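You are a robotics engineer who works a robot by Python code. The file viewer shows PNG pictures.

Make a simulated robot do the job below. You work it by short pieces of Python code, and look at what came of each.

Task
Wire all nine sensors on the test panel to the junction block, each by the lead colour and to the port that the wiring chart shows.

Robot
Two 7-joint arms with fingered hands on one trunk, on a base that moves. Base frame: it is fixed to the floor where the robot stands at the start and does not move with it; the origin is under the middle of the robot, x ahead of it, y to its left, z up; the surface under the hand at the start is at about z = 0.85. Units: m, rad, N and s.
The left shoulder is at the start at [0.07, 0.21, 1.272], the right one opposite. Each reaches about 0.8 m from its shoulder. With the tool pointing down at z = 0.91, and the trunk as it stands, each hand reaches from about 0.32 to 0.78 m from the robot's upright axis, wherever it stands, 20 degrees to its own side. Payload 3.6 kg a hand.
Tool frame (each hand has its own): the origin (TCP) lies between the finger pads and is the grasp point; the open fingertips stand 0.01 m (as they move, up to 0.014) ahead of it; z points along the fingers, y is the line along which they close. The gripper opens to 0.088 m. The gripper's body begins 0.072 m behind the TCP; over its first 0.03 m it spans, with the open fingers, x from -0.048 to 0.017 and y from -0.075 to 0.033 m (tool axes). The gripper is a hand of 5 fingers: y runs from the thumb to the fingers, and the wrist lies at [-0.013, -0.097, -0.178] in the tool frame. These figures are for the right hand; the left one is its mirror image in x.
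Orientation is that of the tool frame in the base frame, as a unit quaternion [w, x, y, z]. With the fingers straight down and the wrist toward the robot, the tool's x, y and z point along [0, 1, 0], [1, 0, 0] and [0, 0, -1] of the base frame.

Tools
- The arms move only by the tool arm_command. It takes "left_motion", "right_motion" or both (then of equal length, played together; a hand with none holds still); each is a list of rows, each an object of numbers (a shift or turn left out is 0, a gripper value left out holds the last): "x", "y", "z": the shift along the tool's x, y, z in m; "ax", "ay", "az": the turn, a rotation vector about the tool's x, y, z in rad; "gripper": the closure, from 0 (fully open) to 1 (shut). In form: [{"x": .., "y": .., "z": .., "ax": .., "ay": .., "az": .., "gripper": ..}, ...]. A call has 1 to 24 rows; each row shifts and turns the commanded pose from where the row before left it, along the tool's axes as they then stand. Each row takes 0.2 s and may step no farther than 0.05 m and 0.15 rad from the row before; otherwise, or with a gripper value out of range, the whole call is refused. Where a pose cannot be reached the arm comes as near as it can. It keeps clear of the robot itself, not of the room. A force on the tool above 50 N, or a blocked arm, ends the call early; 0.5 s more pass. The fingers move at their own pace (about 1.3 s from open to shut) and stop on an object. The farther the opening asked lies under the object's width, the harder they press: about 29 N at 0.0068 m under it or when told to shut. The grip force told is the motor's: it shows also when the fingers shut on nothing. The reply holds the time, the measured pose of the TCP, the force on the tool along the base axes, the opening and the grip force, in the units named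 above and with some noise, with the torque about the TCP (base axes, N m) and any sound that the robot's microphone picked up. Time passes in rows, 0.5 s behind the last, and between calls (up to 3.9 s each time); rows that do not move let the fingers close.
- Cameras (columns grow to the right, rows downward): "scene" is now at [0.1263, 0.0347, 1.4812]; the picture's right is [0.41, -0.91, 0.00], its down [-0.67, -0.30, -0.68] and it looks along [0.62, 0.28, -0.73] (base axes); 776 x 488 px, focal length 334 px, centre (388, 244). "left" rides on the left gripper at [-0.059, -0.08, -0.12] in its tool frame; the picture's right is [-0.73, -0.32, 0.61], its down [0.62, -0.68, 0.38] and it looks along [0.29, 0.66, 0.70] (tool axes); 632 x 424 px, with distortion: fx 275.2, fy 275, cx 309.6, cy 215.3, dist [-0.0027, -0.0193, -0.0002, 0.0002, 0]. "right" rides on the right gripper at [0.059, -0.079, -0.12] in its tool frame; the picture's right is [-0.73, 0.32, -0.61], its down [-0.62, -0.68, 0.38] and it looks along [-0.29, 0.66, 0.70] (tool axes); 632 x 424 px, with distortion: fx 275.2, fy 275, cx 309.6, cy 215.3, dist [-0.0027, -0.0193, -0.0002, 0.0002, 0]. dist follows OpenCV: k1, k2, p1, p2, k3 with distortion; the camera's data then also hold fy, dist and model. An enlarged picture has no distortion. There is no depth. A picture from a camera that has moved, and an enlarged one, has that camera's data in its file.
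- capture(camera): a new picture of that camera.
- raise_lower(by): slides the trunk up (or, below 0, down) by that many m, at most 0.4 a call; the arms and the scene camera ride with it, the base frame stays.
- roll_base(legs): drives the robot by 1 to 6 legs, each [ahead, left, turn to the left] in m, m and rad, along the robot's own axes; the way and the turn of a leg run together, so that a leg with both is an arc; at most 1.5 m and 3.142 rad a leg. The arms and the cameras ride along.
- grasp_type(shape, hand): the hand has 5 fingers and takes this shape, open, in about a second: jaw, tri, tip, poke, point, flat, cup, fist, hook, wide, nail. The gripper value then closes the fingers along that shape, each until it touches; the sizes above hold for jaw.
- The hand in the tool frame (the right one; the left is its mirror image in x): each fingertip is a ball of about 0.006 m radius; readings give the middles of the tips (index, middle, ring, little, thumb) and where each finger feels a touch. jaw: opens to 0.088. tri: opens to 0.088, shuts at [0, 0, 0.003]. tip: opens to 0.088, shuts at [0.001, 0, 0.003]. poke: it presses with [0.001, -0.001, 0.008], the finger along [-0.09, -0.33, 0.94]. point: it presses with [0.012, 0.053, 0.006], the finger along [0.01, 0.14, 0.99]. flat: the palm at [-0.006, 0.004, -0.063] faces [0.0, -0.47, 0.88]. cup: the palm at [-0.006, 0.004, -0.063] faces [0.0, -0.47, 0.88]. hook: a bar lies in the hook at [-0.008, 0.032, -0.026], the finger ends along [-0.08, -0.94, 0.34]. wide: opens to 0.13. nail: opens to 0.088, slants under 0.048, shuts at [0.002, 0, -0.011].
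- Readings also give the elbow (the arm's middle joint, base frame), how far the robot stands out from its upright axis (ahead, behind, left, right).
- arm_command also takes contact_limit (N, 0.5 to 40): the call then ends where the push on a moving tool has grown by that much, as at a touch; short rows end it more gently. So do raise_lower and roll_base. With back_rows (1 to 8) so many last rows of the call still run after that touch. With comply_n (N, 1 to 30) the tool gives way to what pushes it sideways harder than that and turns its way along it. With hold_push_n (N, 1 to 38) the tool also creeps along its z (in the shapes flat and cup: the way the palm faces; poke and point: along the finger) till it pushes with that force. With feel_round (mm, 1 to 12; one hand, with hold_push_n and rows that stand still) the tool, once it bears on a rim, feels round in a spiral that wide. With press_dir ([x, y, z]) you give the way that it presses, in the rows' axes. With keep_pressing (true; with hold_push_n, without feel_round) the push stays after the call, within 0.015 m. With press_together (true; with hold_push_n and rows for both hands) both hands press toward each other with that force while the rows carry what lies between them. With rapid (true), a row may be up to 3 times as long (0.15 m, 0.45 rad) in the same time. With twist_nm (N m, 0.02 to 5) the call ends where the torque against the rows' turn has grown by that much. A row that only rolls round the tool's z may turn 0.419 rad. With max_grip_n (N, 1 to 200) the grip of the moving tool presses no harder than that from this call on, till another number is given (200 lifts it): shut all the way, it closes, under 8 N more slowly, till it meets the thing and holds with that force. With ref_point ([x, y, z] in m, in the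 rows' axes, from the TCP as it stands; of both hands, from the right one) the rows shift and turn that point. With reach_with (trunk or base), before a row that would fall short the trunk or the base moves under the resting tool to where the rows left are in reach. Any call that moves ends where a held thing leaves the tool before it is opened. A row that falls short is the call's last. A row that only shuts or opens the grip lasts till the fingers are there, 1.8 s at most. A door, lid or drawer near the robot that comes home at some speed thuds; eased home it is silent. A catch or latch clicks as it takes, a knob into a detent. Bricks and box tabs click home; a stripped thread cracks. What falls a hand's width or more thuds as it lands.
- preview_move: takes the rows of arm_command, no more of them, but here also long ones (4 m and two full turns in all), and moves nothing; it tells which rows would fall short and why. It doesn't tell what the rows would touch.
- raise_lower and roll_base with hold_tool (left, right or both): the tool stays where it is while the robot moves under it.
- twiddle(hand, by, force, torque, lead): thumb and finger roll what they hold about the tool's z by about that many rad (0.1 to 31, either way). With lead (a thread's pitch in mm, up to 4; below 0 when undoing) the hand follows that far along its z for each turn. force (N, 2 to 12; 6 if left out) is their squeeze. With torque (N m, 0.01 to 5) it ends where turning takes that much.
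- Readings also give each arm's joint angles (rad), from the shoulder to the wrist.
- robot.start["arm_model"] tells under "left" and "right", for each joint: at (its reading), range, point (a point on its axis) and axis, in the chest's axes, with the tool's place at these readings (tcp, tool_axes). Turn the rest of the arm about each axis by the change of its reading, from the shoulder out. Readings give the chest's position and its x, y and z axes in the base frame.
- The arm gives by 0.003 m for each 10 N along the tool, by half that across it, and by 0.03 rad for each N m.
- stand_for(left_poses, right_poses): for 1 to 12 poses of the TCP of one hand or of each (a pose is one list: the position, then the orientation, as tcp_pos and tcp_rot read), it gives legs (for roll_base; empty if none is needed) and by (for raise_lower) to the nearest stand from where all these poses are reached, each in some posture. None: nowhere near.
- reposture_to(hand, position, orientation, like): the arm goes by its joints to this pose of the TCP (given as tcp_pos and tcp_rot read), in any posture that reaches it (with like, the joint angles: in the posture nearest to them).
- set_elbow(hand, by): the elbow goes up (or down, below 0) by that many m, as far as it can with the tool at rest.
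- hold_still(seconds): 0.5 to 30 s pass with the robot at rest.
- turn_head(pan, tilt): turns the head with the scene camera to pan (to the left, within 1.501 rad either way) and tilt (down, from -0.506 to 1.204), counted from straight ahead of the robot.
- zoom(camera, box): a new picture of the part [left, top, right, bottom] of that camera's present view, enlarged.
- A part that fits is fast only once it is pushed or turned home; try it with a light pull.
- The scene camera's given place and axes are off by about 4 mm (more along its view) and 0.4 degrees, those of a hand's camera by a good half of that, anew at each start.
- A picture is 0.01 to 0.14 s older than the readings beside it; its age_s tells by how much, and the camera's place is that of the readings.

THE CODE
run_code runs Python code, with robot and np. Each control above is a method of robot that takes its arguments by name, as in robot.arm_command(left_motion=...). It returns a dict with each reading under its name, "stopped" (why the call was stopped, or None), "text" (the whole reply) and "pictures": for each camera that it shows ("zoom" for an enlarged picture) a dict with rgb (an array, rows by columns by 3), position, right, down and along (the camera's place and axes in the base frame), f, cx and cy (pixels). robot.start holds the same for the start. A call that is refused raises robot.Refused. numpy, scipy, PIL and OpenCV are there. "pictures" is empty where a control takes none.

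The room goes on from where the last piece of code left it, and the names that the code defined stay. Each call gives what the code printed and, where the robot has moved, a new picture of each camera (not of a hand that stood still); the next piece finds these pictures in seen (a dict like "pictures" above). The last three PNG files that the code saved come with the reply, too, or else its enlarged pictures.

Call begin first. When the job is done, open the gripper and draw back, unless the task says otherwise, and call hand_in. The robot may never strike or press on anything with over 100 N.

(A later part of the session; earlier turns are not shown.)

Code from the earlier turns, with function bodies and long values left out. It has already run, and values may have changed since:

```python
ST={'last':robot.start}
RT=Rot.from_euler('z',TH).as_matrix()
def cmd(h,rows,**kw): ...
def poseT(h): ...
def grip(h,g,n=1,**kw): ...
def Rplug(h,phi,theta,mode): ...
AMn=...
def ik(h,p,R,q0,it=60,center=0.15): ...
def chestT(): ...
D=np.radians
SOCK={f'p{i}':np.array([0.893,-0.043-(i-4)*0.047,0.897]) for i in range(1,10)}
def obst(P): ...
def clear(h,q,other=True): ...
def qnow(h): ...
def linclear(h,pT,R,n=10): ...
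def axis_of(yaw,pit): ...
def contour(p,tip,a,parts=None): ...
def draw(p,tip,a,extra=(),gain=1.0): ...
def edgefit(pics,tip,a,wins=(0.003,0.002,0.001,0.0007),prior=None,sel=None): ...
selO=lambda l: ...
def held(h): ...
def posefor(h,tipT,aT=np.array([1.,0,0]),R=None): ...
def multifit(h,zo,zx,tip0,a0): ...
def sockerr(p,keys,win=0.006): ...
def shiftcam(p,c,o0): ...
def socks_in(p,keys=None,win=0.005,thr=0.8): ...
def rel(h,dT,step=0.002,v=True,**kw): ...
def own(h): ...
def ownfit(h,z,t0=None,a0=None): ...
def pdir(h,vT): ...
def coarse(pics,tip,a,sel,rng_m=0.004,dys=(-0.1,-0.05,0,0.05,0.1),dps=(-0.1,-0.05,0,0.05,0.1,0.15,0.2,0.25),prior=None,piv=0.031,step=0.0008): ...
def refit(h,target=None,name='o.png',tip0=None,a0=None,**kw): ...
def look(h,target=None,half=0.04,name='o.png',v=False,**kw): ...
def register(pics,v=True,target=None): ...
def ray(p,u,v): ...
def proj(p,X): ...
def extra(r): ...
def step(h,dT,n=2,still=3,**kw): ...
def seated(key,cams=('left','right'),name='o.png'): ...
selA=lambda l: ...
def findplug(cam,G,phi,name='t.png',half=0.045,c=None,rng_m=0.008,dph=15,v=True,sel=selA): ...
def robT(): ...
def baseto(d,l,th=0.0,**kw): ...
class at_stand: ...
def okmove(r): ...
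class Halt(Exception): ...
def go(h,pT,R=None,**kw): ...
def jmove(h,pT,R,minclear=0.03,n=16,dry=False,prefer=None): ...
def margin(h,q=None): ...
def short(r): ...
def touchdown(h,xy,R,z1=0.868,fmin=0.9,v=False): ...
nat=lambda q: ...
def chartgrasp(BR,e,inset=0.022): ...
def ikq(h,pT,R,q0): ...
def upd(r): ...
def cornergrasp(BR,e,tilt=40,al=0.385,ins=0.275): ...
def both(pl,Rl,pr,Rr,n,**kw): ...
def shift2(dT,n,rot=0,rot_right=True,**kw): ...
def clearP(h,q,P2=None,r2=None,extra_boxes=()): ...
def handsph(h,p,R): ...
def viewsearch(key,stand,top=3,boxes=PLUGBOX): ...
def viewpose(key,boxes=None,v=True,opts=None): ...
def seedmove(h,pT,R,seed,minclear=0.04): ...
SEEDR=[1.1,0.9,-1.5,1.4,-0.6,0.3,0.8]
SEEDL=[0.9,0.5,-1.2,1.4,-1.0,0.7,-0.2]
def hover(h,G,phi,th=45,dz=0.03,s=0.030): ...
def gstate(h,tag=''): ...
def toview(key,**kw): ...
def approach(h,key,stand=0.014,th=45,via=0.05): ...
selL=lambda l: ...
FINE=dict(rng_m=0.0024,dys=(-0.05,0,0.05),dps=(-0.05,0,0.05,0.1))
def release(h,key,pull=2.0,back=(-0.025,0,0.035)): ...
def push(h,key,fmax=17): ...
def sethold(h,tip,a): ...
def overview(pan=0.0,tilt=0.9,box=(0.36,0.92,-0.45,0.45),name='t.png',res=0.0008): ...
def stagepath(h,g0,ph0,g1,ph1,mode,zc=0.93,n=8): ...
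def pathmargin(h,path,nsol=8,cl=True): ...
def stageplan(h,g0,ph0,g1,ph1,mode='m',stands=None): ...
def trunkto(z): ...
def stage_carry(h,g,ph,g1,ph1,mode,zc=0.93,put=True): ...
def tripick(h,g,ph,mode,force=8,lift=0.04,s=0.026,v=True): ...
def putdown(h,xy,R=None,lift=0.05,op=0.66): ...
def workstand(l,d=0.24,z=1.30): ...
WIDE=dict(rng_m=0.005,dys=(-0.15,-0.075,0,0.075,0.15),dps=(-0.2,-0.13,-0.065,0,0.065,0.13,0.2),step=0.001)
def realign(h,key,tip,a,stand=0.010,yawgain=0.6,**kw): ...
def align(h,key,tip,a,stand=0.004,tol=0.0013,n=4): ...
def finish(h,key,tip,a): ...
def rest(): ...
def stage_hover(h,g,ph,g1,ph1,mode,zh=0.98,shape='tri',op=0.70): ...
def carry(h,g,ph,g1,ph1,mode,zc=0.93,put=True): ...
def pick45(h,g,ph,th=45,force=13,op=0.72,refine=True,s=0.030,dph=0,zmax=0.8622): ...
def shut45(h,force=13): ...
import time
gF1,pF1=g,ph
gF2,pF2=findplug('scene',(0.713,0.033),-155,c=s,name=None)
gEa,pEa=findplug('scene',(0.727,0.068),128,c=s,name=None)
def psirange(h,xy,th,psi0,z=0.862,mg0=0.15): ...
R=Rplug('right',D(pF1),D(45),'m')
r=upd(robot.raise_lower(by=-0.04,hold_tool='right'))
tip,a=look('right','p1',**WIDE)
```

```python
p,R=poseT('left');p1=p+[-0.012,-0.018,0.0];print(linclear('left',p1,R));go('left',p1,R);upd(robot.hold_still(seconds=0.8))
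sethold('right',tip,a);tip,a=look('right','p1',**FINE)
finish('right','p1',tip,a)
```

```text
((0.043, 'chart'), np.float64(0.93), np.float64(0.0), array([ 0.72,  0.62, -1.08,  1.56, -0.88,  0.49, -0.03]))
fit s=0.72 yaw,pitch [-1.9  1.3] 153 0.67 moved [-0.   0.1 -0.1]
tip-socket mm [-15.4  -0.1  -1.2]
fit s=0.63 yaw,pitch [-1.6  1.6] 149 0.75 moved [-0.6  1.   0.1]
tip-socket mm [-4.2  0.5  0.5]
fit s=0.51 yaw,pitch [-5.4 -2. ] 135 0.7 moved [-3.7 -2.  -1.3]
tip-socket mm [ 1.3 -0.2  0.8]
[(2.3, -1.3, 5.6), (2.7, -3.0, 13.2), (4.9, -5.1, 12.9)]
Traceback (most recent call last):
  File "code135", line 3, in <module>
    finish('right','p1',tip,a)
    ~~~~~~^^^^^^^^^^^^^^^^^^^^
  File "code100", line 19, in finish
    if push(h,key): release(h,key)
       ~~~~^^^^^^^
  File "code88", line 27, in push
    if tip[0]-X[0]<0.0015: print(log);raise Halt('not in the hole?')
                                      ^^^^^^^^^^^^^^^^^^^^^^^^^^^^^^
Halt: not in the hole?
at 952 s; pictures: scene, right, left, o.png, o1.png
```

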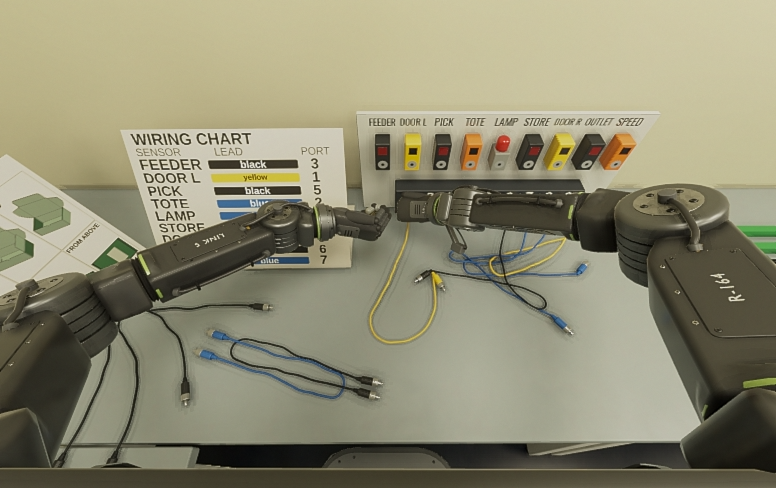

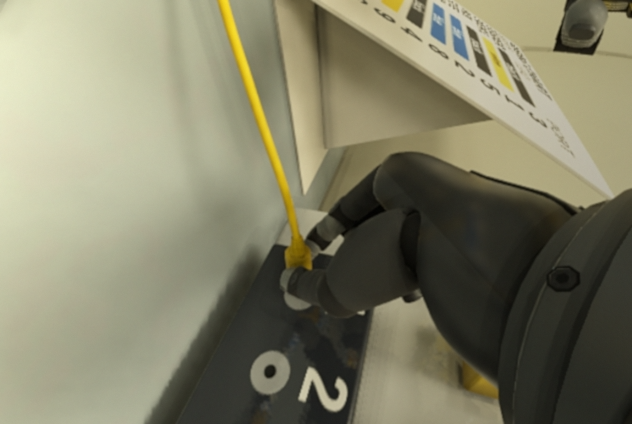

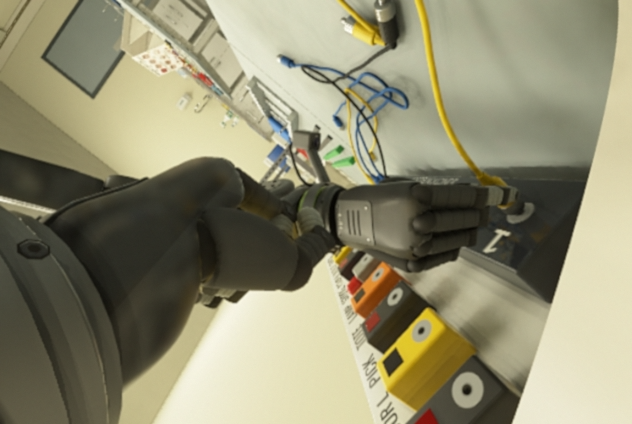

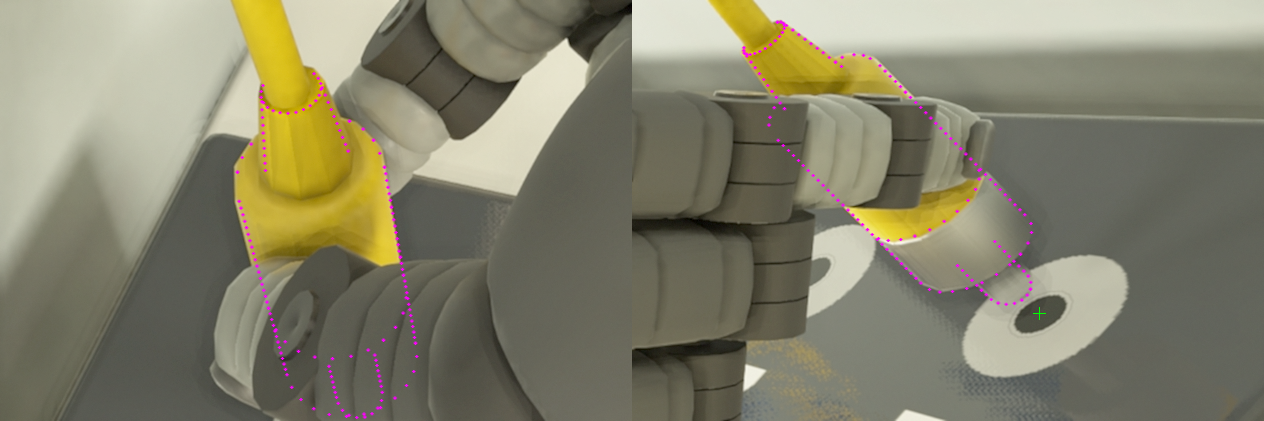

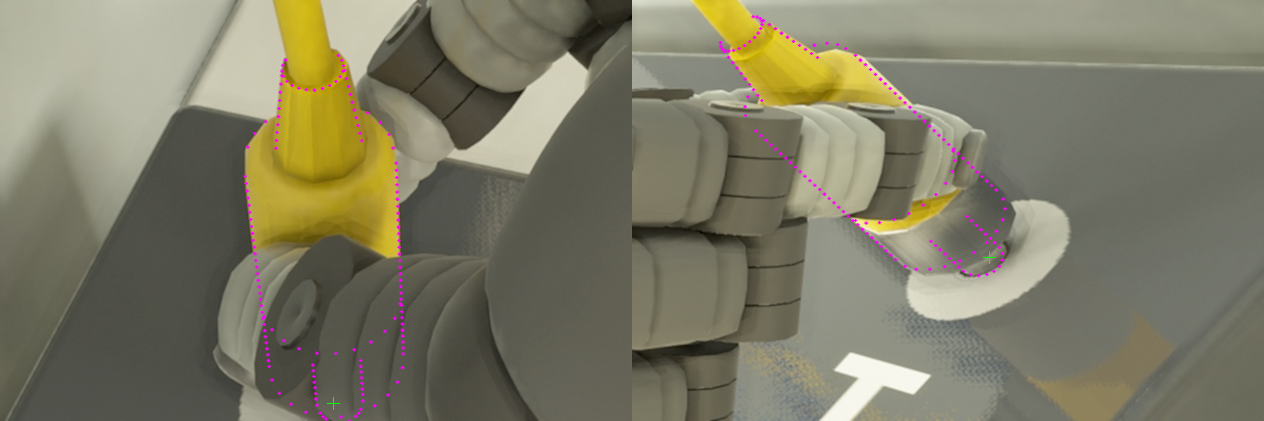

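```python
def push(h,key,fmax=17,resume=False,mindep=0.0008):
    X=SOCK[key];dep=lambda:(held(h)[0]-X)[0];snapd=False;log=[]
    def rec(r,F):
        log.append((float(round(dep()*1000,1)),float(round(F[0],1)),r[h+'_gripper_force'])+((r['heard'],) if 'heard' in r else ()))
        if r['stopped'] and 'left the tool' in r['stopped']: print(log);raise Halt('lost')
        return 'heard' in r and 'snap' in str(r['heard'])
    if resume: r,F=step(h,[0,0,0],n=1,still=3);rec(r,F)
    else:
        d0=dep();r,F=step(h,[0.003-d0,0,0],n=max(3,int((0.003-d0)/0.001)),contact_limit=4);rec(r,F)
        if F[0]<-3.5 and dep()<0.001: print(log);raise Halt('missed the hole?')
    nextlook=5.0 if not resume else 0;nl=0
    for i in range(20):
        lat=np.zeros(2);fw=0.002
        if not snapd and -F[0]>nextlook and nl<5:
            tip,a=look(h,key,name='o1.png',rng_m=0.004,dys=(-0.06,0,0.06),dps=(-0.06,0,0.06));sethold(h,tip,a);nl+=1
            if tip[0]-X[0]<mindep: print(log);raise Halt('not in the hole?')
            lat=np.clip(-(tip-a*0.03-X)[1:],-0.0015,0.0015);nextlook=-F[0]+(4 if -F[0]<11 else -1);fw=0.002 if -F[0]<11 else (0.001 if -F[0]<fmax-2 else 0)
        r,F=step(h,[fw,lat[0],lat[1]+0.0002],n=2,still=3,contact_limit=9);snapd=rec(r,F) or snapd
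        if (snapd and F[0]<-8) or F[0]<-fmax-2 or dep()>0.020 or (nl>=5 and F[0]<-fmax+2): break
    print('push',log,'Flat',F[1:].round(1),'snap',snapd)
    return snapd
t_,a_=held('right');sethold('right',t_+[0.002,0,0],a_)
if push('right','p1',resume=True): release('right','p1')
```

```text
fit s=0.57 yaw,pitch [-5.3 -2. ] 151 0.6 moved [-0.8  0.4  0.1]
tip-socket mm [2.6 0.1 0.9]
fit s=0.53 yaw,pitch [-4.9  0.3] 147 0.67 moved [ 0.8 -0.8  1.6]
tip-socket mm [ 4.7 -1.4  0.3]
fit s=0.54 yaw,pitch [-3.  -0.6] 140 0.65 moved [ 0.5  0.3 -0.6]
tip-socket mm [ 5.4 -0.3  0.8]
push [(3.4, -5.5, 13.7), (3.9, -7.6, 12.7), (2.6, -9.2, 12.8), (3.9, -12.0, 12.6), (4.9, -11.8, 13.2), (9.2, -10.1, 13.0, 'snap')] Flat [ 1.4 -1. ] snap True
pull [[-3.3, 1.6, 0.5], [1.1, 1.0, 0.6], [5.0, 0.5, 0.7]] None
seated p1 depth mm [ 9.2 -0.   0.2] [0.7 1.6] 259 0.58
at 970 s; pictures: scene, right, o1.png, o2.png
```

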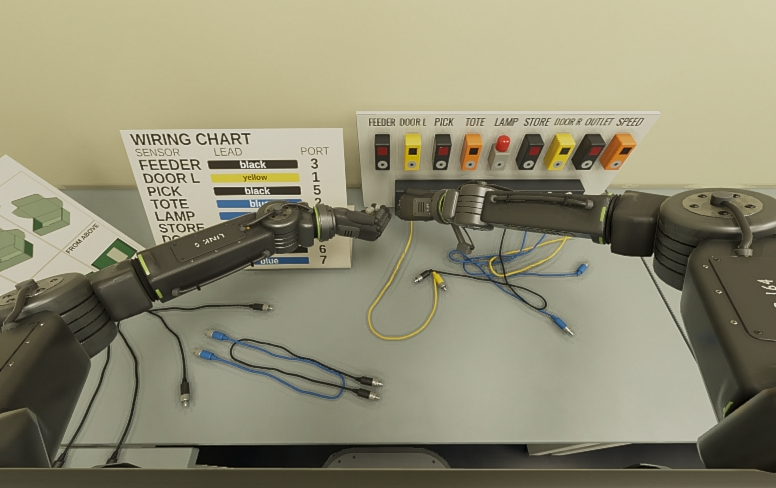

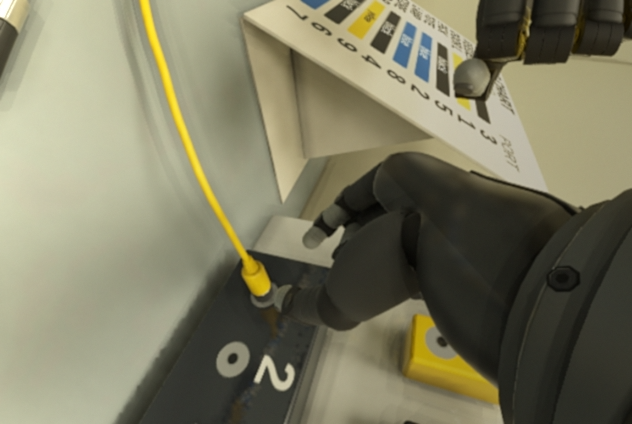

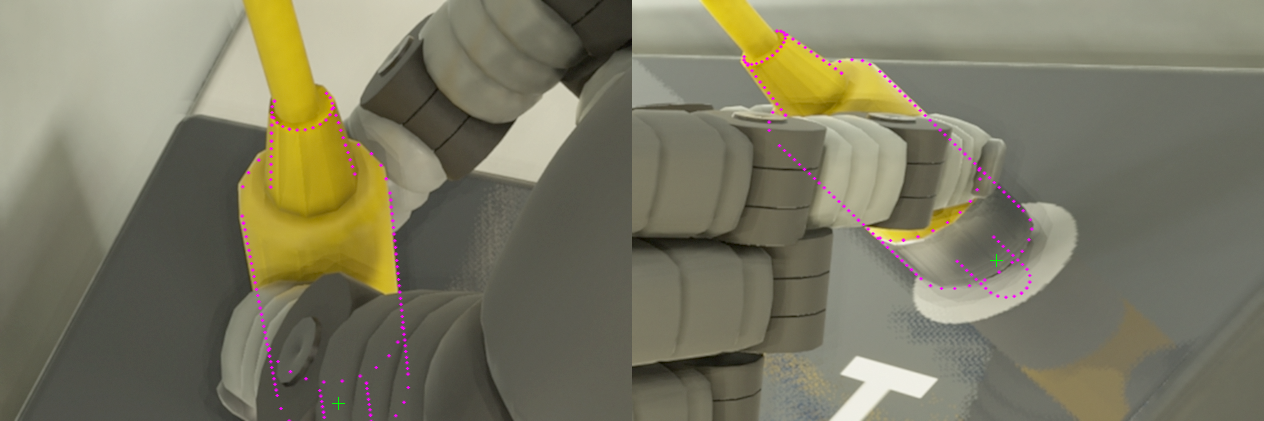

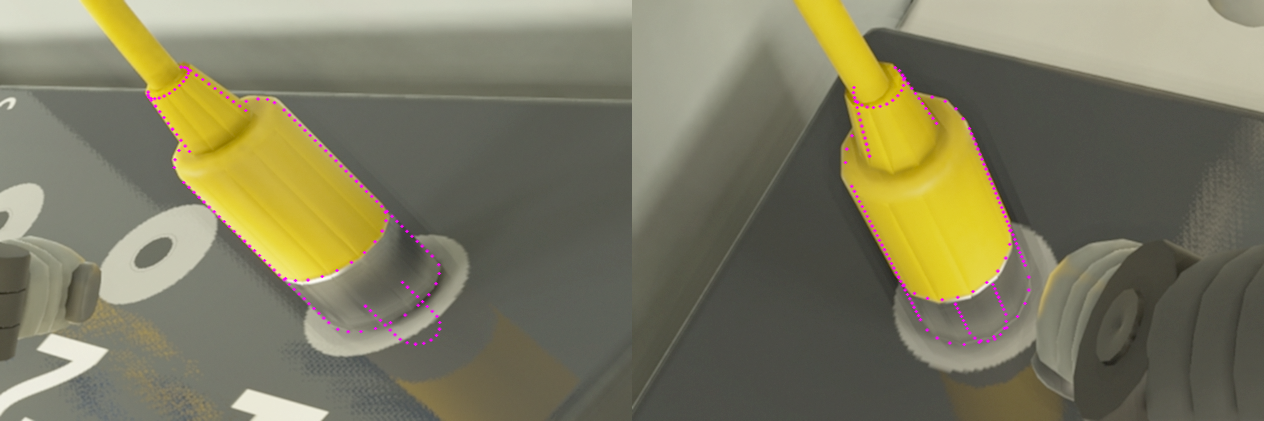

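```python
def rest():
    p,R=poseT('right');go('right',[p[0]-0.03,p[1],max(p[2],1.0)+0.04],R,step=0.02)
    c=robT()
    p,R=poseT('left');go('left',[min(p[0],0.72),max(p[1],c[1]+0.12),max(p[2],1.19)],R)
    go('right',[0.72,c[1]-0.38,1.15],Rplug('right',0,D(35),'m'))
rest();s=overview(0,0.95,box=(0.40,0.92,-0.36,0.6))
```

```text
at 976 s; pictures: scene, right, left, t.png
```

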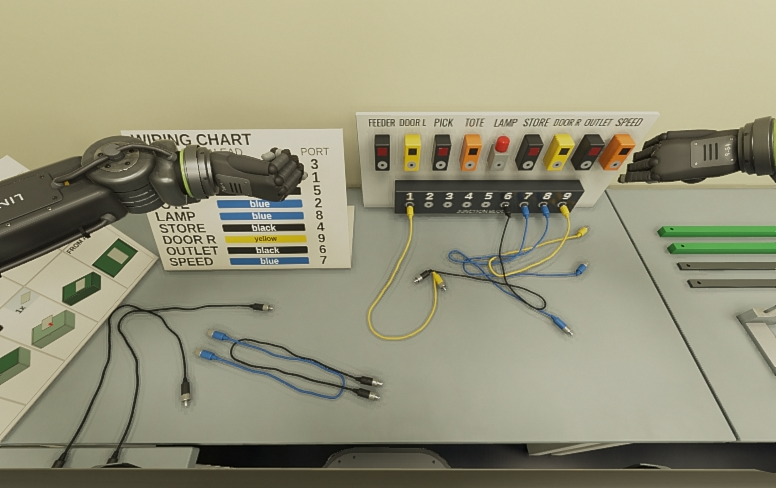

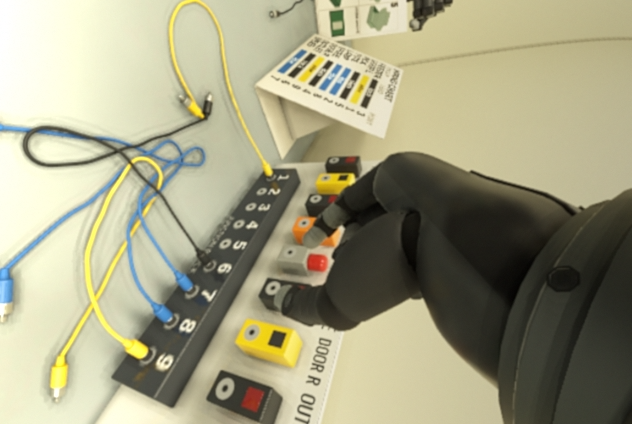

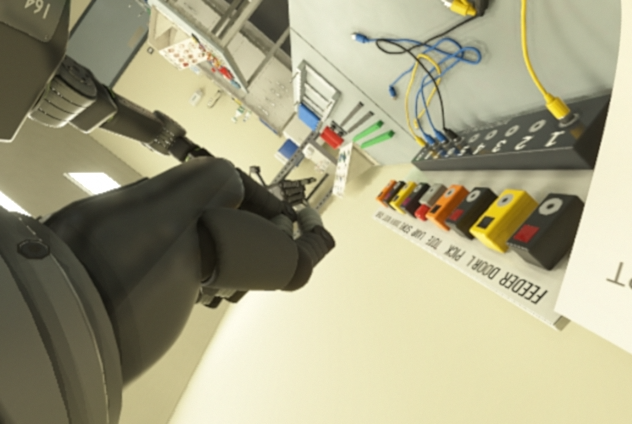

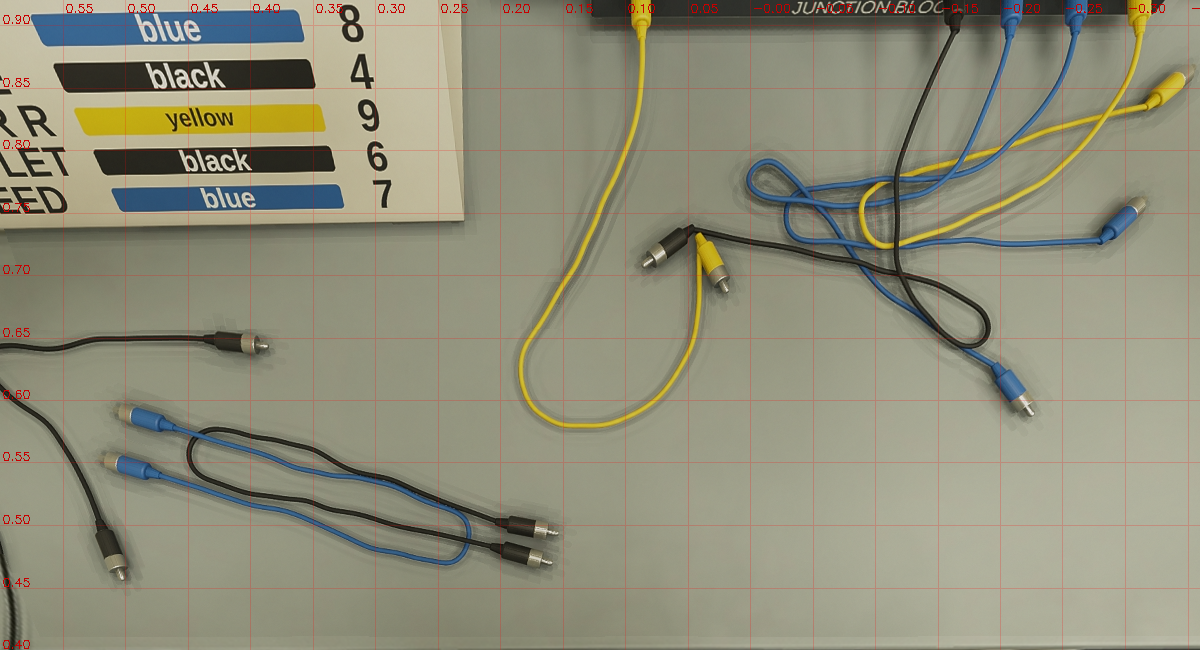

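```python
SEEDS=[SEEDR,[0.3,0.2,-0.6,1.2,-0.5,-0.6,0.2],[0.3,0.2,-0.3,1.2,0.8,-0.8,-0.8],[0.2,0.1,-0.3,1.2,-1.2,0.8,1.0]]
def psiset(h,xy,th,z=0.862,mg0=0.15,psis=range(-220,101,20)):
    c,Rc=chestT();p=Rc.T@(np.r_[xy,z]-c);out='';qp=None
    for ps in psis:
        best=-1
        for sd in ([qp] if qp is not None else [])+SEEDS[:3]:
            q,e,m,_=ik(h,p,Rc.T@Rplug(h,D(ps),D(th),'m'),np.array(sd,float),it=22,center=0.08)
            if e<0.002 and m>best: best=m;qp=q
            if best>0.3: break
        out+=' ' if best<0 else ('.' if best<mg0 else ('o' if best<0.3 else '#'))
    return out
t0=time.time()
print('psi -220..100 step 20;   index of 0 is 11')
for z in (1.22,1.33):
  for th in (0,25,45):
    print('z',z,'th',th)
    for a in (0.40,0.50,0.60,0.68):
        row=[]
        for b in (0.05,-0.15,-0.35):
            with at_stand(0.0,0.0,z): x=psiset('right',(a,b),th);row.append('['+x[:11]+'|'+x[11:]+']')
        print('   ahead',a,*row)
print(time.time()-t0)
```

```text
psi -220..100 step 20;   index of 0 is 11
z 1.22 th 0
   ahead 0.4 [       .o##|###o. ] [.......oo##|###o..] [     o#####|#o.   ]
   ahead 0.5 [      .o###|##o   ] [      o####|##o   ] [ ....o#####|o.    ]
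   ahead 0.6 [     .o####|#     ] [     .#####|#     ] [  ..o#####o|      ]
   ahead 0.68 [       oo  |      ] [    .##### |      ] [   o#####  |      ]
z 1.22 th 25
   ahead 0.4 [       ...#|#####.] [      ...oo|####o.] [     ..oo##|##oo. ]
   ahead 0.5 [       ..##|####. ] [      ..o##|###o  ] [    ...####|##.   ]
   ahead 0.6 [      .o###|##o   ] [      .o###|##o   ] [    .o#####|#.    ]
   ahead 0.68 [        .##|      ] [      o####|#     ] [     ######|      ]
z 1.22 th 45
   ahead 0.4 [        .o#|#####o] [      .oooo|o###o.] [     .oooo#|###.  ]
   ahead 0.5 [        .o#|####o ] [      .oo##|####  ] [    ..o####|##o   ]
   ahead 0.6 [        .##|###   ] [      .o###|###   ] [     .o####|##    ]
   ahead 0.68 [         o#|##    ] [       o###|##    ] [      #####|#     ]
z 1.33 th 0
   ahead 0.4 [     .oo###|###o. ] [.....oo####|###o..] [....o######|##o...]
   ahead 0.5 [     .o####|##    ] [   ..o#####|##.   ] [ ..oo######|o     ]
   ahead 0.6 [      o### |      ] [   .oo#####|      ] [  o######o |      ]
   ahead 0.68 [           |      ] [      ##   |      ] [           |      ]
z 1.33 th 25
   ahead 0.4 [       .o##|####oo] [     .o####|####oo] [   ..o#####|###o. ]
   ahead 0.5 [       .o##|###o  ] [     .o####|###o  ] [   .oo#####|##.   ]
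   ahead 0.6 [        o##|#     ] [     oo####|##    ] [    o######|      ]
   ahead 0.68 [           |      ] [       ###o|      ] [       ##  |      ]
z 1.33 th 45
   ahead 0.4 [        o##|#####.] [      .####|####o ] [   ..o#####|###.  ]
   ahead 0.5 [        o##|####  ] [      .####|###o  ] [    .o#####|##    ]
   ahead 0.6 [         ##|##    ] [      o####|##    ] [      #####|#     ]
   ahead 0.68 [           |      ] [        ###|#     ] [       o## |      ]
47.86332416534424
at 976 s; pictures: none, as the robot has not moved
```

```python
gEa,pEa=findplug('scene',gEa,pEa,c=s,name=None);gF2,pF2=findplug('scene',gF2,pF2,c=s,name=None)
stageplan('right',gEa,pEa,(0.55,-0.16),50,'i',stands=[(0.15,0.145,1.33),(0.19,0.145,1.33),(0.15,0.145,1.36),(0.22,0.145,1.36)])
stageplan('right',gF2,pF2+360,(0.62,-0.10),60,'i',stands=[(0.29,0.145,1.33),(0.26,0.145,1.33),(0.29,0.145,1.30)])
```

```text
plug scene [0.7236 0.0634 0.857 ] 126.5 score 0.57 157 0.73
plug scene [0.7111 0.0327 0.857 ] -152.5 score 0.5 160 0.78
(0.15, 0.145, 1.33) (-1, None, None)
(0.19, 0.145, 1.33) (-1, None, None)
(0.15, 0.145, 1.36) (-1, None, None)
(0.22, 0.145, 1.36) (-1, None, None)
(0.29, 0.145, 1.33) (-1, None, None)
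(0.26, 0.145, 1.33) (-1, None, None)
(0.29, 0.145, 1.3) (-1, None, None)
at 976 s; pictures: 1161_zoom.png, 1162_zoom.png
```

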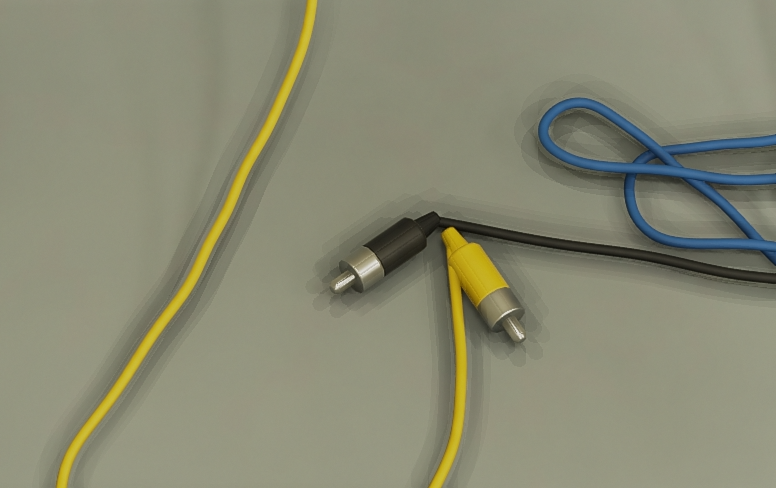

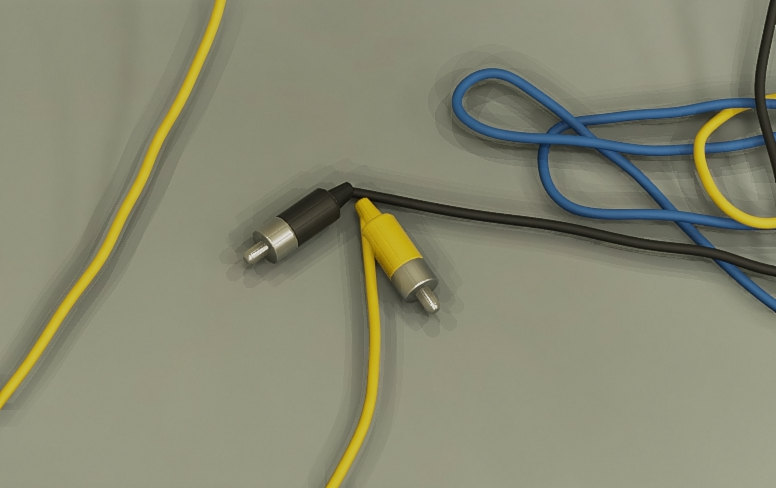

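```python
def spath(h,g0,ps0,g1,ps1,th=0,zc=0.90,n=6,lag=0.0,via=None):
    P=[(np.r_[g0,0.895],ps0),(np.r_[g0,0.862],ps0),(np.r_[g0,zc],ps0)]
    for t in np.linspace(0,1,n+1)[1:]:
        u=np.clip((t-max(lag,0))/(1-abs(lag)),0,1)
        xy=np.array(g0)*(1-t)+np.array(g1)*t
        if via is not None: xy=np.array(g0)*(1-t)**2+2*t*(1-t)*np.array(via)+np.array(g1)*t*t
        P.append((np.r_[xy,zc],ps0+(ps1-ps0)*u))
    P.append((np.r_[g1,0.862],ps1))
    return [(p,Rplug(h,D(f),D(th),'m')) for p,f in P]
def track(h,path,seeds=None,v=False):
    c,Rc=chestT();best=(-9,None,None,None);tried=[]
    for sd in seeds or (SEEDS if h=='right' else [np.array(x)*MIR for x in SEEDS]):
        q,e,m,_=ik(h,Rc.T@(path[0][0]-c),Rc.T@path[0][1],np.array(sd,float),center=0.1)
        if e>0.002 or any(np.abs(q-x).max()<0.4 for x in tried): continue
        tried.append(q);q0=q;ms=[m];cm=(9,'');qs=[q]
        for p,R in path[1:]:
            q1,e,m,_=ik(h,Rc.T@(p-c),Rc.T@R,q,it=24,center=0.1)
            if e>0.003 or np.abs(q1-q).max()>1.3: m=-e*10-0.01
            q=q1;ms.append(m);cm=min(cm,clear(h,q,False));qs.append(q)
        if v: print('   ',q0.round(1),np.round(ms,2),q.round(1))
        if min(ms)>best[0]: best=(round(float(min(ms)),2),q0.round(2),cm,qs)
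    return best
print(SEEDL,AMn['left']['rng'].round(2).tolist())
MIR=np.array([1,1,1,1,1,1,-1.])
for st in [(0.15,0.145,1.33),(0.15,0.145,1.37),(0.2,0.145,1.37)]:
    with at_stand(*st): print(st,track('right',spath('right',gEa,pEa-180,(0.56,-0.17),-125),v=True)[:3])
```

```text
[0.9, 0.5, -1.2, 1.4, -1.0, 0.7, -0.2] [[-1.15, 2.97], [-0.4, 2.57], [-2.57, 2.57], [0.03, 2.51], [-2.86, 2.86], [-1.41, 1.41], [-3.0, 3.0]]
    [ 1.   0.5 -1.5  1.3  0.9 -0.6  0.3] [0.78 0.81 0.69 0.6  0.49 0.39 0.28 0.19 0.11 0.18] [ 0.3  1.  -1.1  1.9  0.1 -1.2  1.7]
    [ 0.7  0.4 -1.   1.3  0.8 -0.8  0.1] [0.58 0.68 0.6  0.54 0.46 0.37 0.27 0.18 0.11 0.18] [ 0.3  1.  -1.   1.9  0.1 -1.2  1.7]
    [ 0.5  0.1 -0.4  1.3 -2.7  1.1  2.8] [ 0.19  0.22  0.18  0.   -0.45 -0.94 -1.37 -1.73 -2.   -1.85] [-0.  -0.4  0.6  2.  -2.9  1.1  3. ]
(0.15, 0.145, 1.33) (0.11, array([ 0.97,  0.51, -1.46,  1.31,  0.9 , -0.64,  0.33]), (0.036, 'table'))
    [ 0.9  0.4 -1.5  1.2  0.9 -0.5  0.3] [0.85 0.77 0.78 0.68 0.57 0.46 0.36 0.26 0.17 0.26] [ 0.1  0.9 -0.8  1.8 -0.  -1.2  1.6]
    [ 0.6  0.4 -0.9  1.2  0.7 -0.8 -0. ] [0.66 0.71 0.67 0.61 0.53 0.44 0.34 0.25 0.17 0.26] [ 0.   0.8 -0.7  1.8 -0.  -1.2  1.5]
    [ 0.5  0.1 -0.4  1.2 -2.6  0.9  2.8] [ 0.23  0.27  0.22 -0.04 -0.42 -0.92 -1.34 -1.69 -1.85 -1.67] [ 0.  -0.4  0.7  1.9 -2.9  0.9  2.9]
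(0.15, 0.145, 1.37) (0.17, array([ 0.92,  0.45, -1.47,  1.17,  0.91, -0.55,  0.27]), (0.036, 'table'))
    [ 0.8  0.6 -1.4  1.4  0.7 -0.6  0.5] [0.79 0.84 0.72 0.62 0.51 0.41 0.32 0.23 0.16 0.25] [-0.1  0.9 -0.6  1.9 -0.1 -1.2  1.6]
    [ 0.5  0.4 -0.9  1.4  0.6 -0.8  0.1] [0.6  0.71 0.61 0.56 0.48 0.4  0.31 0.23 0.16 0.26] [-0.2  0.8 -0.5  1.9 -0.1 -1.1  1.4]
    [ 0.3  0.1 -0.3  1.4 -2.7  1.   2.7] [ 0.11  0.13  0.11 -0.16 -0.56 -0.95 -1.29 -1.54 -1.52 -1.31] [-0.1 -0.4  0.7  2.  -2.9  0.9  2.9]
(0.2, 0.145, 1.37) (0.16, array([ 0.51,  0.44, -0.92,  1.42,  0.61, -0.81,  0.1 ]), (0.036, 'table'))
at 976 s; pictures: none, as the robot has not moved
```

```python
def hoverS(h,g,ph,ps,g1,ps1,th=0,shape='tri',op=0.74,zh=0.96,refine=True,**kw):
    path=spath(h,g,ps,g1,ps1,th,**kw);mg,q0,cm,qs=track(h,path);print('plan',mg,q0,cm)
    if mg<0.08: raise Halt('no plan')
    if ST['last'][h+'_shape']!=shape: upd(robot.grasp_type(shape=shape,hand=h))
    grip(h,op,1)
    seedmove(h,np.r_[g,zh],path[0][1],q0,minclear=0.03)
    go(h,*path[0]);upd(robot.hold_still(seconds=0.5));print(qnow(h).round(2))
    if refine:
        g2,ph2=findplug(h,g,ph,rng_m=0.005,dph=6,name='t.png')
        if ST['fscore']>0.3 and np.linalg.norm(g2-g)<0.006: ps+=(ph2-ph+180)%360-180;g,ph=g2,ph2
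        else: print('weak fit, kept the first')
    ST['sg']=dict(h=h,g=np.array(g),ph=ph,ps=ps,g1=np.array(g1),ps1=ps1,th=th,kw=kw)
def pickS(force=8,s=0.027,zmax=0.8625,off=(0,0)):
    S=ST['sg'];h=S['h'];R=Rplug(h,D(S['ps']),D(S['th']),'m');xy=S['g']+axis_of(D(S['ph']),0)[:2]*(0.030-s)-0.003*R[:2,2]+off
    go(h,[xy[0],xy[1],0.880],R);p=touchdown(h,xy,R,fmin=1.5);t=ST['last'].get(h+'_touch');print('down',p.round(4),((p[:2]-xy)*1000).round(1),t)
    if p[2]>zmax: raise Halt('tips rest on something')
    shutS(force)
def shutS(force=8):
    h=ST['sg']['h'];R=poseT(h)[1]
    cmd(h,[{}]*2,hold_push_n=3,press_dir=pdir(h,[0,0,-1]))
    r=cmd(h,[dict(gripper=1.0)]*4,hold_push_n=3,press_dir=pdir(h,[0,0,-1]),max_grip_n=force);p=poseT(h)[0];gstate(h,'shut')
    go(h,p+[0,0,0.010],R,step=0.003);gstate(h,'lift')
    if ST['last'][h+'_width']<0.003: raise Halt('nothing held')
def carryS(put=True,op=0.70,lift=0.05):
    S=ST['sg'];h=S['h'];path=spath(h,S['g'],S['ps'],S['g1'],S['ps1'],S['th'],**S['kw'])
    for p,R in path[2:-1]: r=go(h,p,R,step=0.015,astep=0.1)
    print('carried',qnow(h).round(2),r[h+'_width'])
    if put: putdown(h,S['g1'],op=op,lift=lift)
trunkto(1.37);baseto(0.15,0.145)
hoverS('right',gEa,pEa,pEa-180,(0.56,-0.17),-125,op=0.76)
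```

```text
trunk 1.3699 None
base [0.149  0.1471 0.004 ] None {}
plan 0.17 [ 0.91  0.46 -1.46  1.2   0.88 -0.56  0.3 ] (0.036, 'table')
seedmove right [ 0.94  0.54 -1.35  1.4   0.87 -0.74  0.32] 0.0 0.67 (0.1, 'sens')
  -> [ 0.93  0.55 -1.33  1.42  0.86 -0.75  0.31] None
[ 0.85  0.45 -1.35  1.19  0.85 -0.6   0.23]
plug right [0.7254 0.0628 0.857 ] 127.6 score 0.41 132 0.8
at 987 s; pictures: scene, right, left, t.png
```

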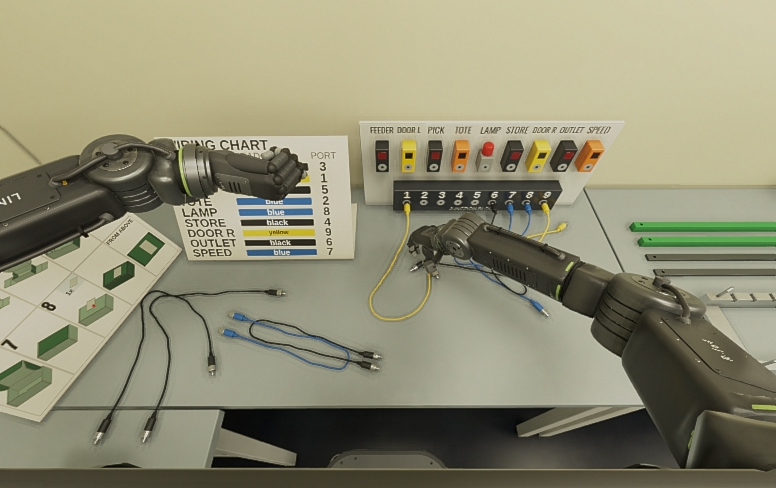

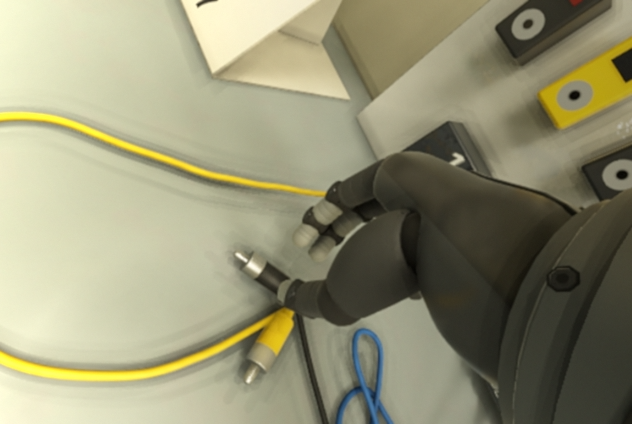

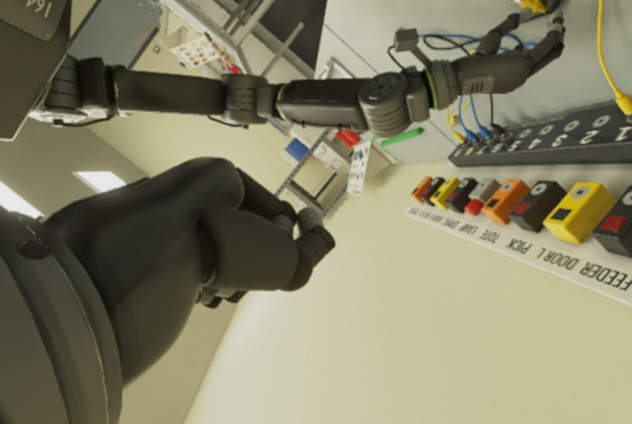

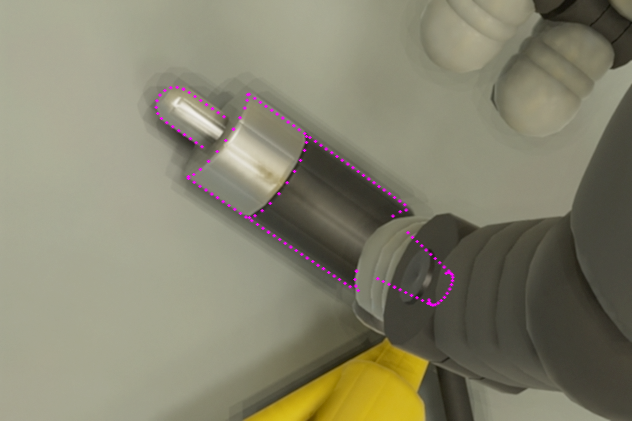

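```python
pickS(s=0.024);carryS()
upd(robot.hold_still(seconds=0.5));s=overview(0,0.95,box=(0.40,0.92,-0.36,0.6))
```

```text
down [0.7189 0.0672 0.8602] [-2.8 -0.3] [None, None, None, None, [0.0037, -0.0197, 0.0101]]
shut z 0.8606 w 0.0078 g 7.4 tips [0.0078, 0.0095, 0.0031] [0.0007, -0.0111, 0.0029] touch [0.0071, 0.0066, 0.0028] [0.0007, -0.0086, 0.0038]
lift z 0.8704 w 0.0078 g 8.3 tips [0.0078, 0.0095, 0.0031] [0.0007, -0.0111, 0.0029] touch [0.0071, 0.0063, 0.0032] [-0.0005, -0.0078, 0.0029]
carried [ 0.18  0.98 -0.88  1.93  0.08 -1.25  1.64] 0.0069
put at [ 0.559 -0.171  0.861]
at 1016 s; pictures: scene, right, t.png
```

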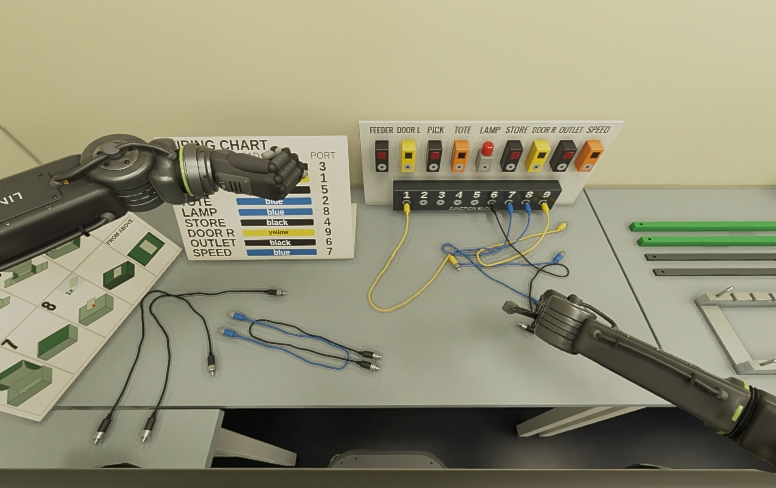

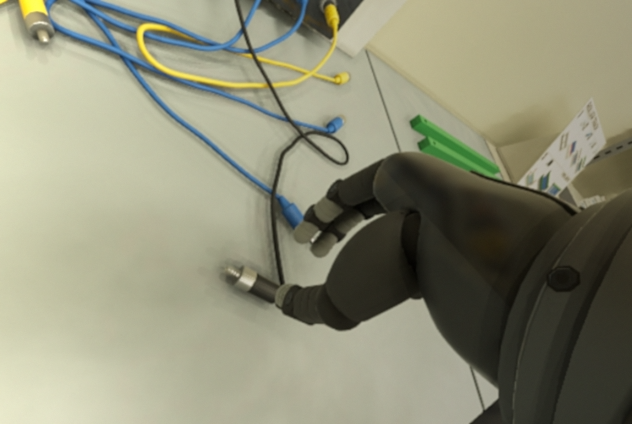

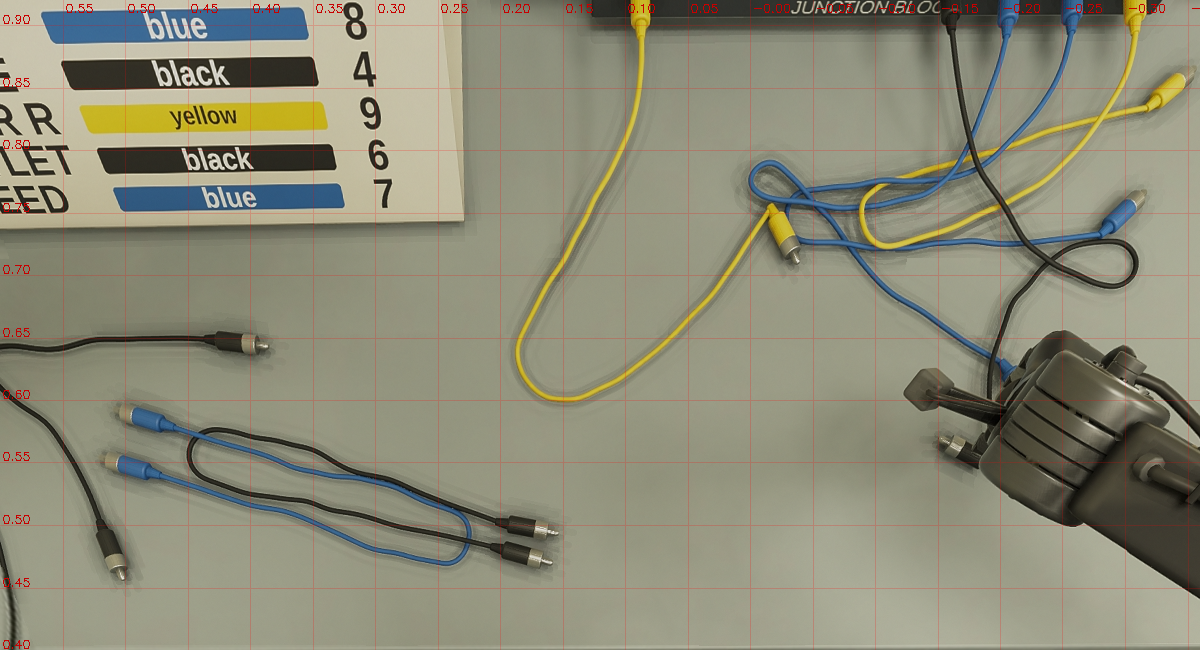

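```python
def dragloop(h,pts,ps,th=0,push=1.0,stp=0.012,lift=0.05,first=True):
    R=Rplug(h,D(ps),D(th),'m');off=-0.003*R[:2,2]
    if first:
        go(h,np.r_[pts[0]+off,0.90],R,step=0.025)
        p=touchdown(h,np.array(pts[0])+off,R,fmin=0.8);print('down',p.round(4))
    for q in pts[1:]:
        p,Rn=poseT(h);dv=np.r_[np.array(q)+off-p[:2],0];n=int(np.ceil(np.linalg.norm(dv)/stp));dl=Rn.T@dv/n
        for k in range(0,n,6):
            r=cmd(h,[dict(x=float(dl[0]),y=float(dl[1]),z=float(dl[2]))]*min(6,n-k),hold_push_n=push,press_dir=pdir(h,[0,0,-1]))
            F=RT.T@np.array(r[h+'_force'] if h+'_force' in r else [0,0,0]);print('  ',poseT(h)[0].round(4),F.round(1),r['stopped'])
            if r['stopped'] or short(r) or np.hypot(F[0],F[1])>5: raise Halt('drag stopped')
    if lift:
        p,R=poseT(h);b=np.array(pts[-2])-pts[-1];b=b/np.linalg.norm(b)*0.008
        go(h,p+[b[0],b[1],0.004],R,step=0.004);go(h,p+[b[0],b[1],lift],R,step=0.015)
print([k for k in ST['last'] if k.startswith('right')])
for st in [(0.149,0.147,1.37),(0.08,0.147,1.37)]:
    with at_stand(*st): print(track('right',spath('right',(0.635,0.135),-30,(0.47,0.0),-30,zc=0.862))[:3])
```

```text
['right_tcp_pos', 'right_tcp_rot', 'right_force', 'right_wrist_torque', 'right_width', 'right_gripper_force', 'right_shape', 'right_fingertips', 'right_joint angles', 'right_elbow', 'right_mean force']
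(0.61, array([ 0.62,  0.4 , -1.12,  1.4 ,  0.89, -0.78, -0.26]), (0.036, 'table'))
(0.58, array([ 0.77,  0.25, -1.11,  1.02,  1.12, -0.75, -0.54]), (0.036, 'table'))
at 1016 s; pictures: none, as the robot has not moved
```

```python
p,R=poseT('right');go('right',p+[0,0,0.02],R)
go('right',[0.60,0.0,0.94],Rplug('right',D(-60),0,'m'),step=0.025,astep=0.12)
upd(robot.grasp_type(shape='tip',hand='right'));grip('right',1.0,3,max_grip_n=4)
dragloop('right',[np.array(x) for x in [(0.64,0.135),(0.56,0.09),(0.475,0.01)]],-35)
go('right',[0.60,-0.2,1.0],Rplug('right',D(-35),0,'m'))
s=overview(0,0.95,box=(0.40,0.92,-0.36,0.6))
```

```text
down [0.6381 0.132  0.8589]
   [0.579  0.1014 0.8605] [ 0.5 -0.1  2.5] None
   [0.5601 0.0899 0.861 ] [ 0.6 -0.5  2.6] None
   [0.5102 0.0425 0.8619] [ 1.6 -0.2  1.2] None
   [0.4759 0.012  0.8613] [0.8 0.3 1.5] None
at 1052 s; pictures: scene, right, t.png
```

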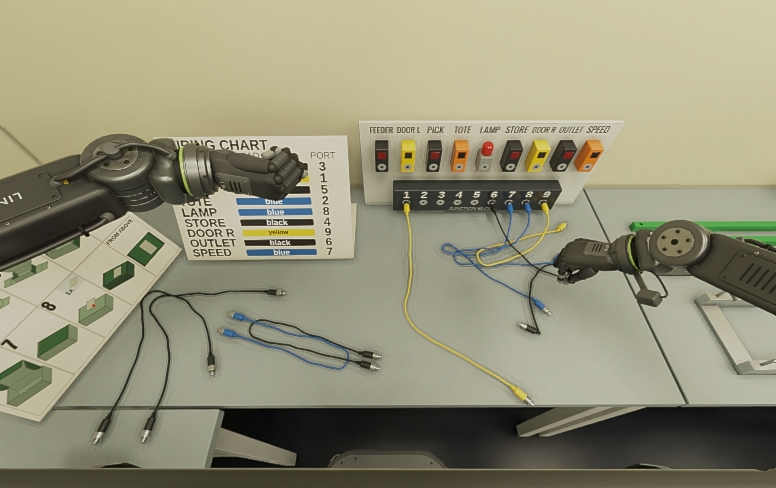

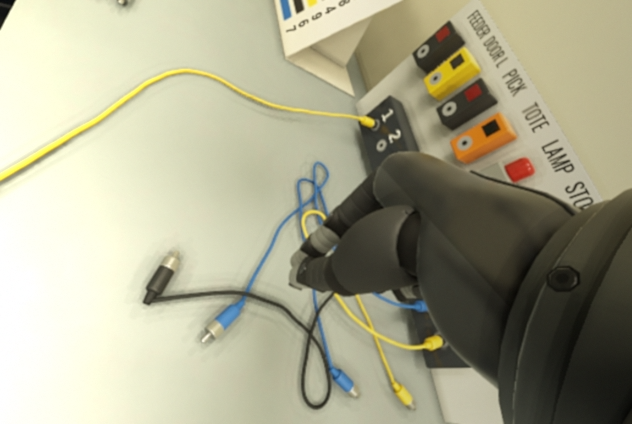

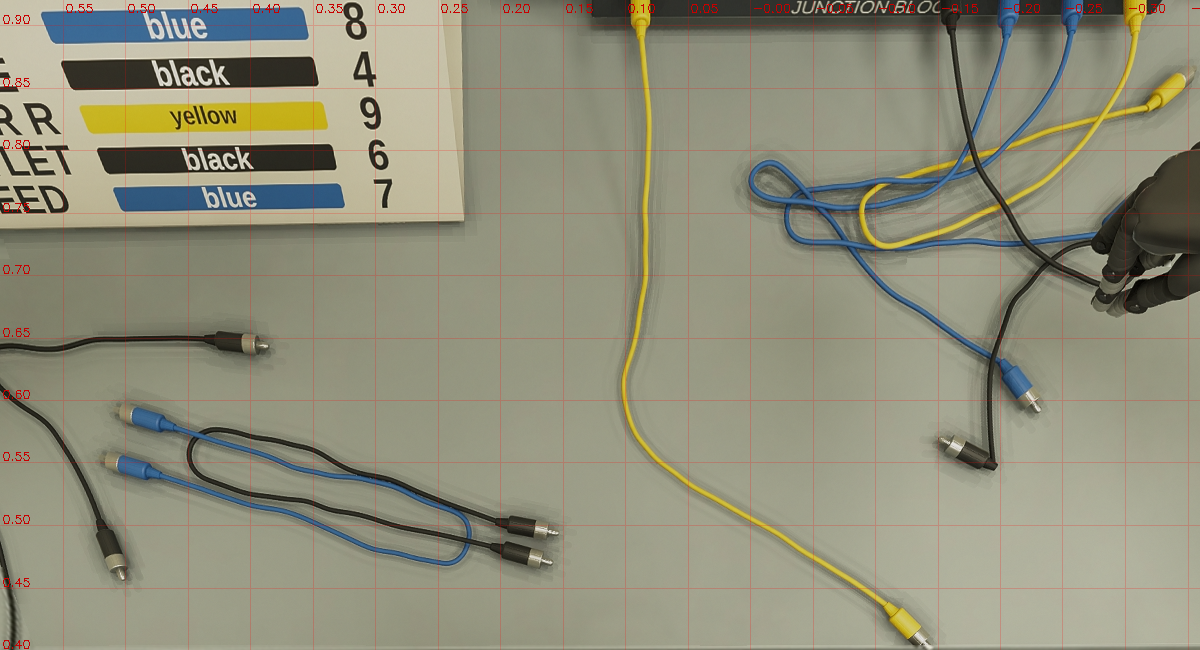

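```python
gF2,pF2=findplug('scene',(0.42,-0.125),-135,c=s,name='t2.png')
for st in [(0.0,0.145,1.37),(-0.05,0.145,1.37),(-0.05,0.145,1.33)]:
    with at_stand(*st): print(st,track('right',spath('right',gF2,pF2,(0.51,-0.07),-35),v=True)[:3])
```

```text
plug scene [ 0.4208 -0.1226  0.857 ] -135.0 score 0.55 160 0.85
    [-0.1 -0.   0.   1.9 -0.5 -1.2  0.8] [0.18 0.25 0.16 0.24 0.32 0.44 0.58 0.68 0.63 0.68] [ 0.5  0.7 -0.9  1.2  1.4 -0.7 -0.9]
(0.0, 0.145, 1.37) (0.16, array([-0.15, -0.05,  0.02,  1.85, -0.49, -1.24,  0.8 ]), (0.036, 'table'))
    [ 0.7  0.8 -1.4  1.7  0.3 -1.4  1.9] [0.04 0.1  0.02 0.23 0.45 0.68 0.87 0.95 0.73 0.69] [ 0.7  0.6 -1.   0.9  1.6 -0.7 -1.1]
    [ 0.  -0.   0.   1.7 -0.5 -1.2  0.8] [0.18 0.26 0.17 0.24 0.33 0.46 0.59 0.65 0.57 0.61] [ 0.6  0.5 -0.8  0.9  1.4 -0.8 -1.1]
(-0.05, 0.145, 1.37) (0.17, array([ 0.01, -0.04,  0.03,  1.69, -0.5 , -1.23,  0.8 ]), (0.036, 'table'))
    [ 1.   0.9 -1.7  1.8  0.4 -1.4  2.1] [0.01 0.05 0.   0.18 0.39 0.61 0.8  0.87 0.7  0.69] [ 0.8  0.7 -1.1  1.1  1.6 -0.7 -0.9]
    [ 0.  -0.1  0.1  1.8 -0.5 -1.3  0.7] [0.1  0.17 0.09 0.14 0.2  0.33 0.49 0.58 0.54 0.6 ] [ 0.7  0.6 -0.9  1.1  1.4 -0.8 -0.9]
(-0.05, 0.145, 1.33) (0.09, array([ 0.03, -0.13,  0.1 ,  1.81, -0.53, -1.31,  0.66]), (0.036, 'table'))
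at 1054 s; pictures: t2.png
```

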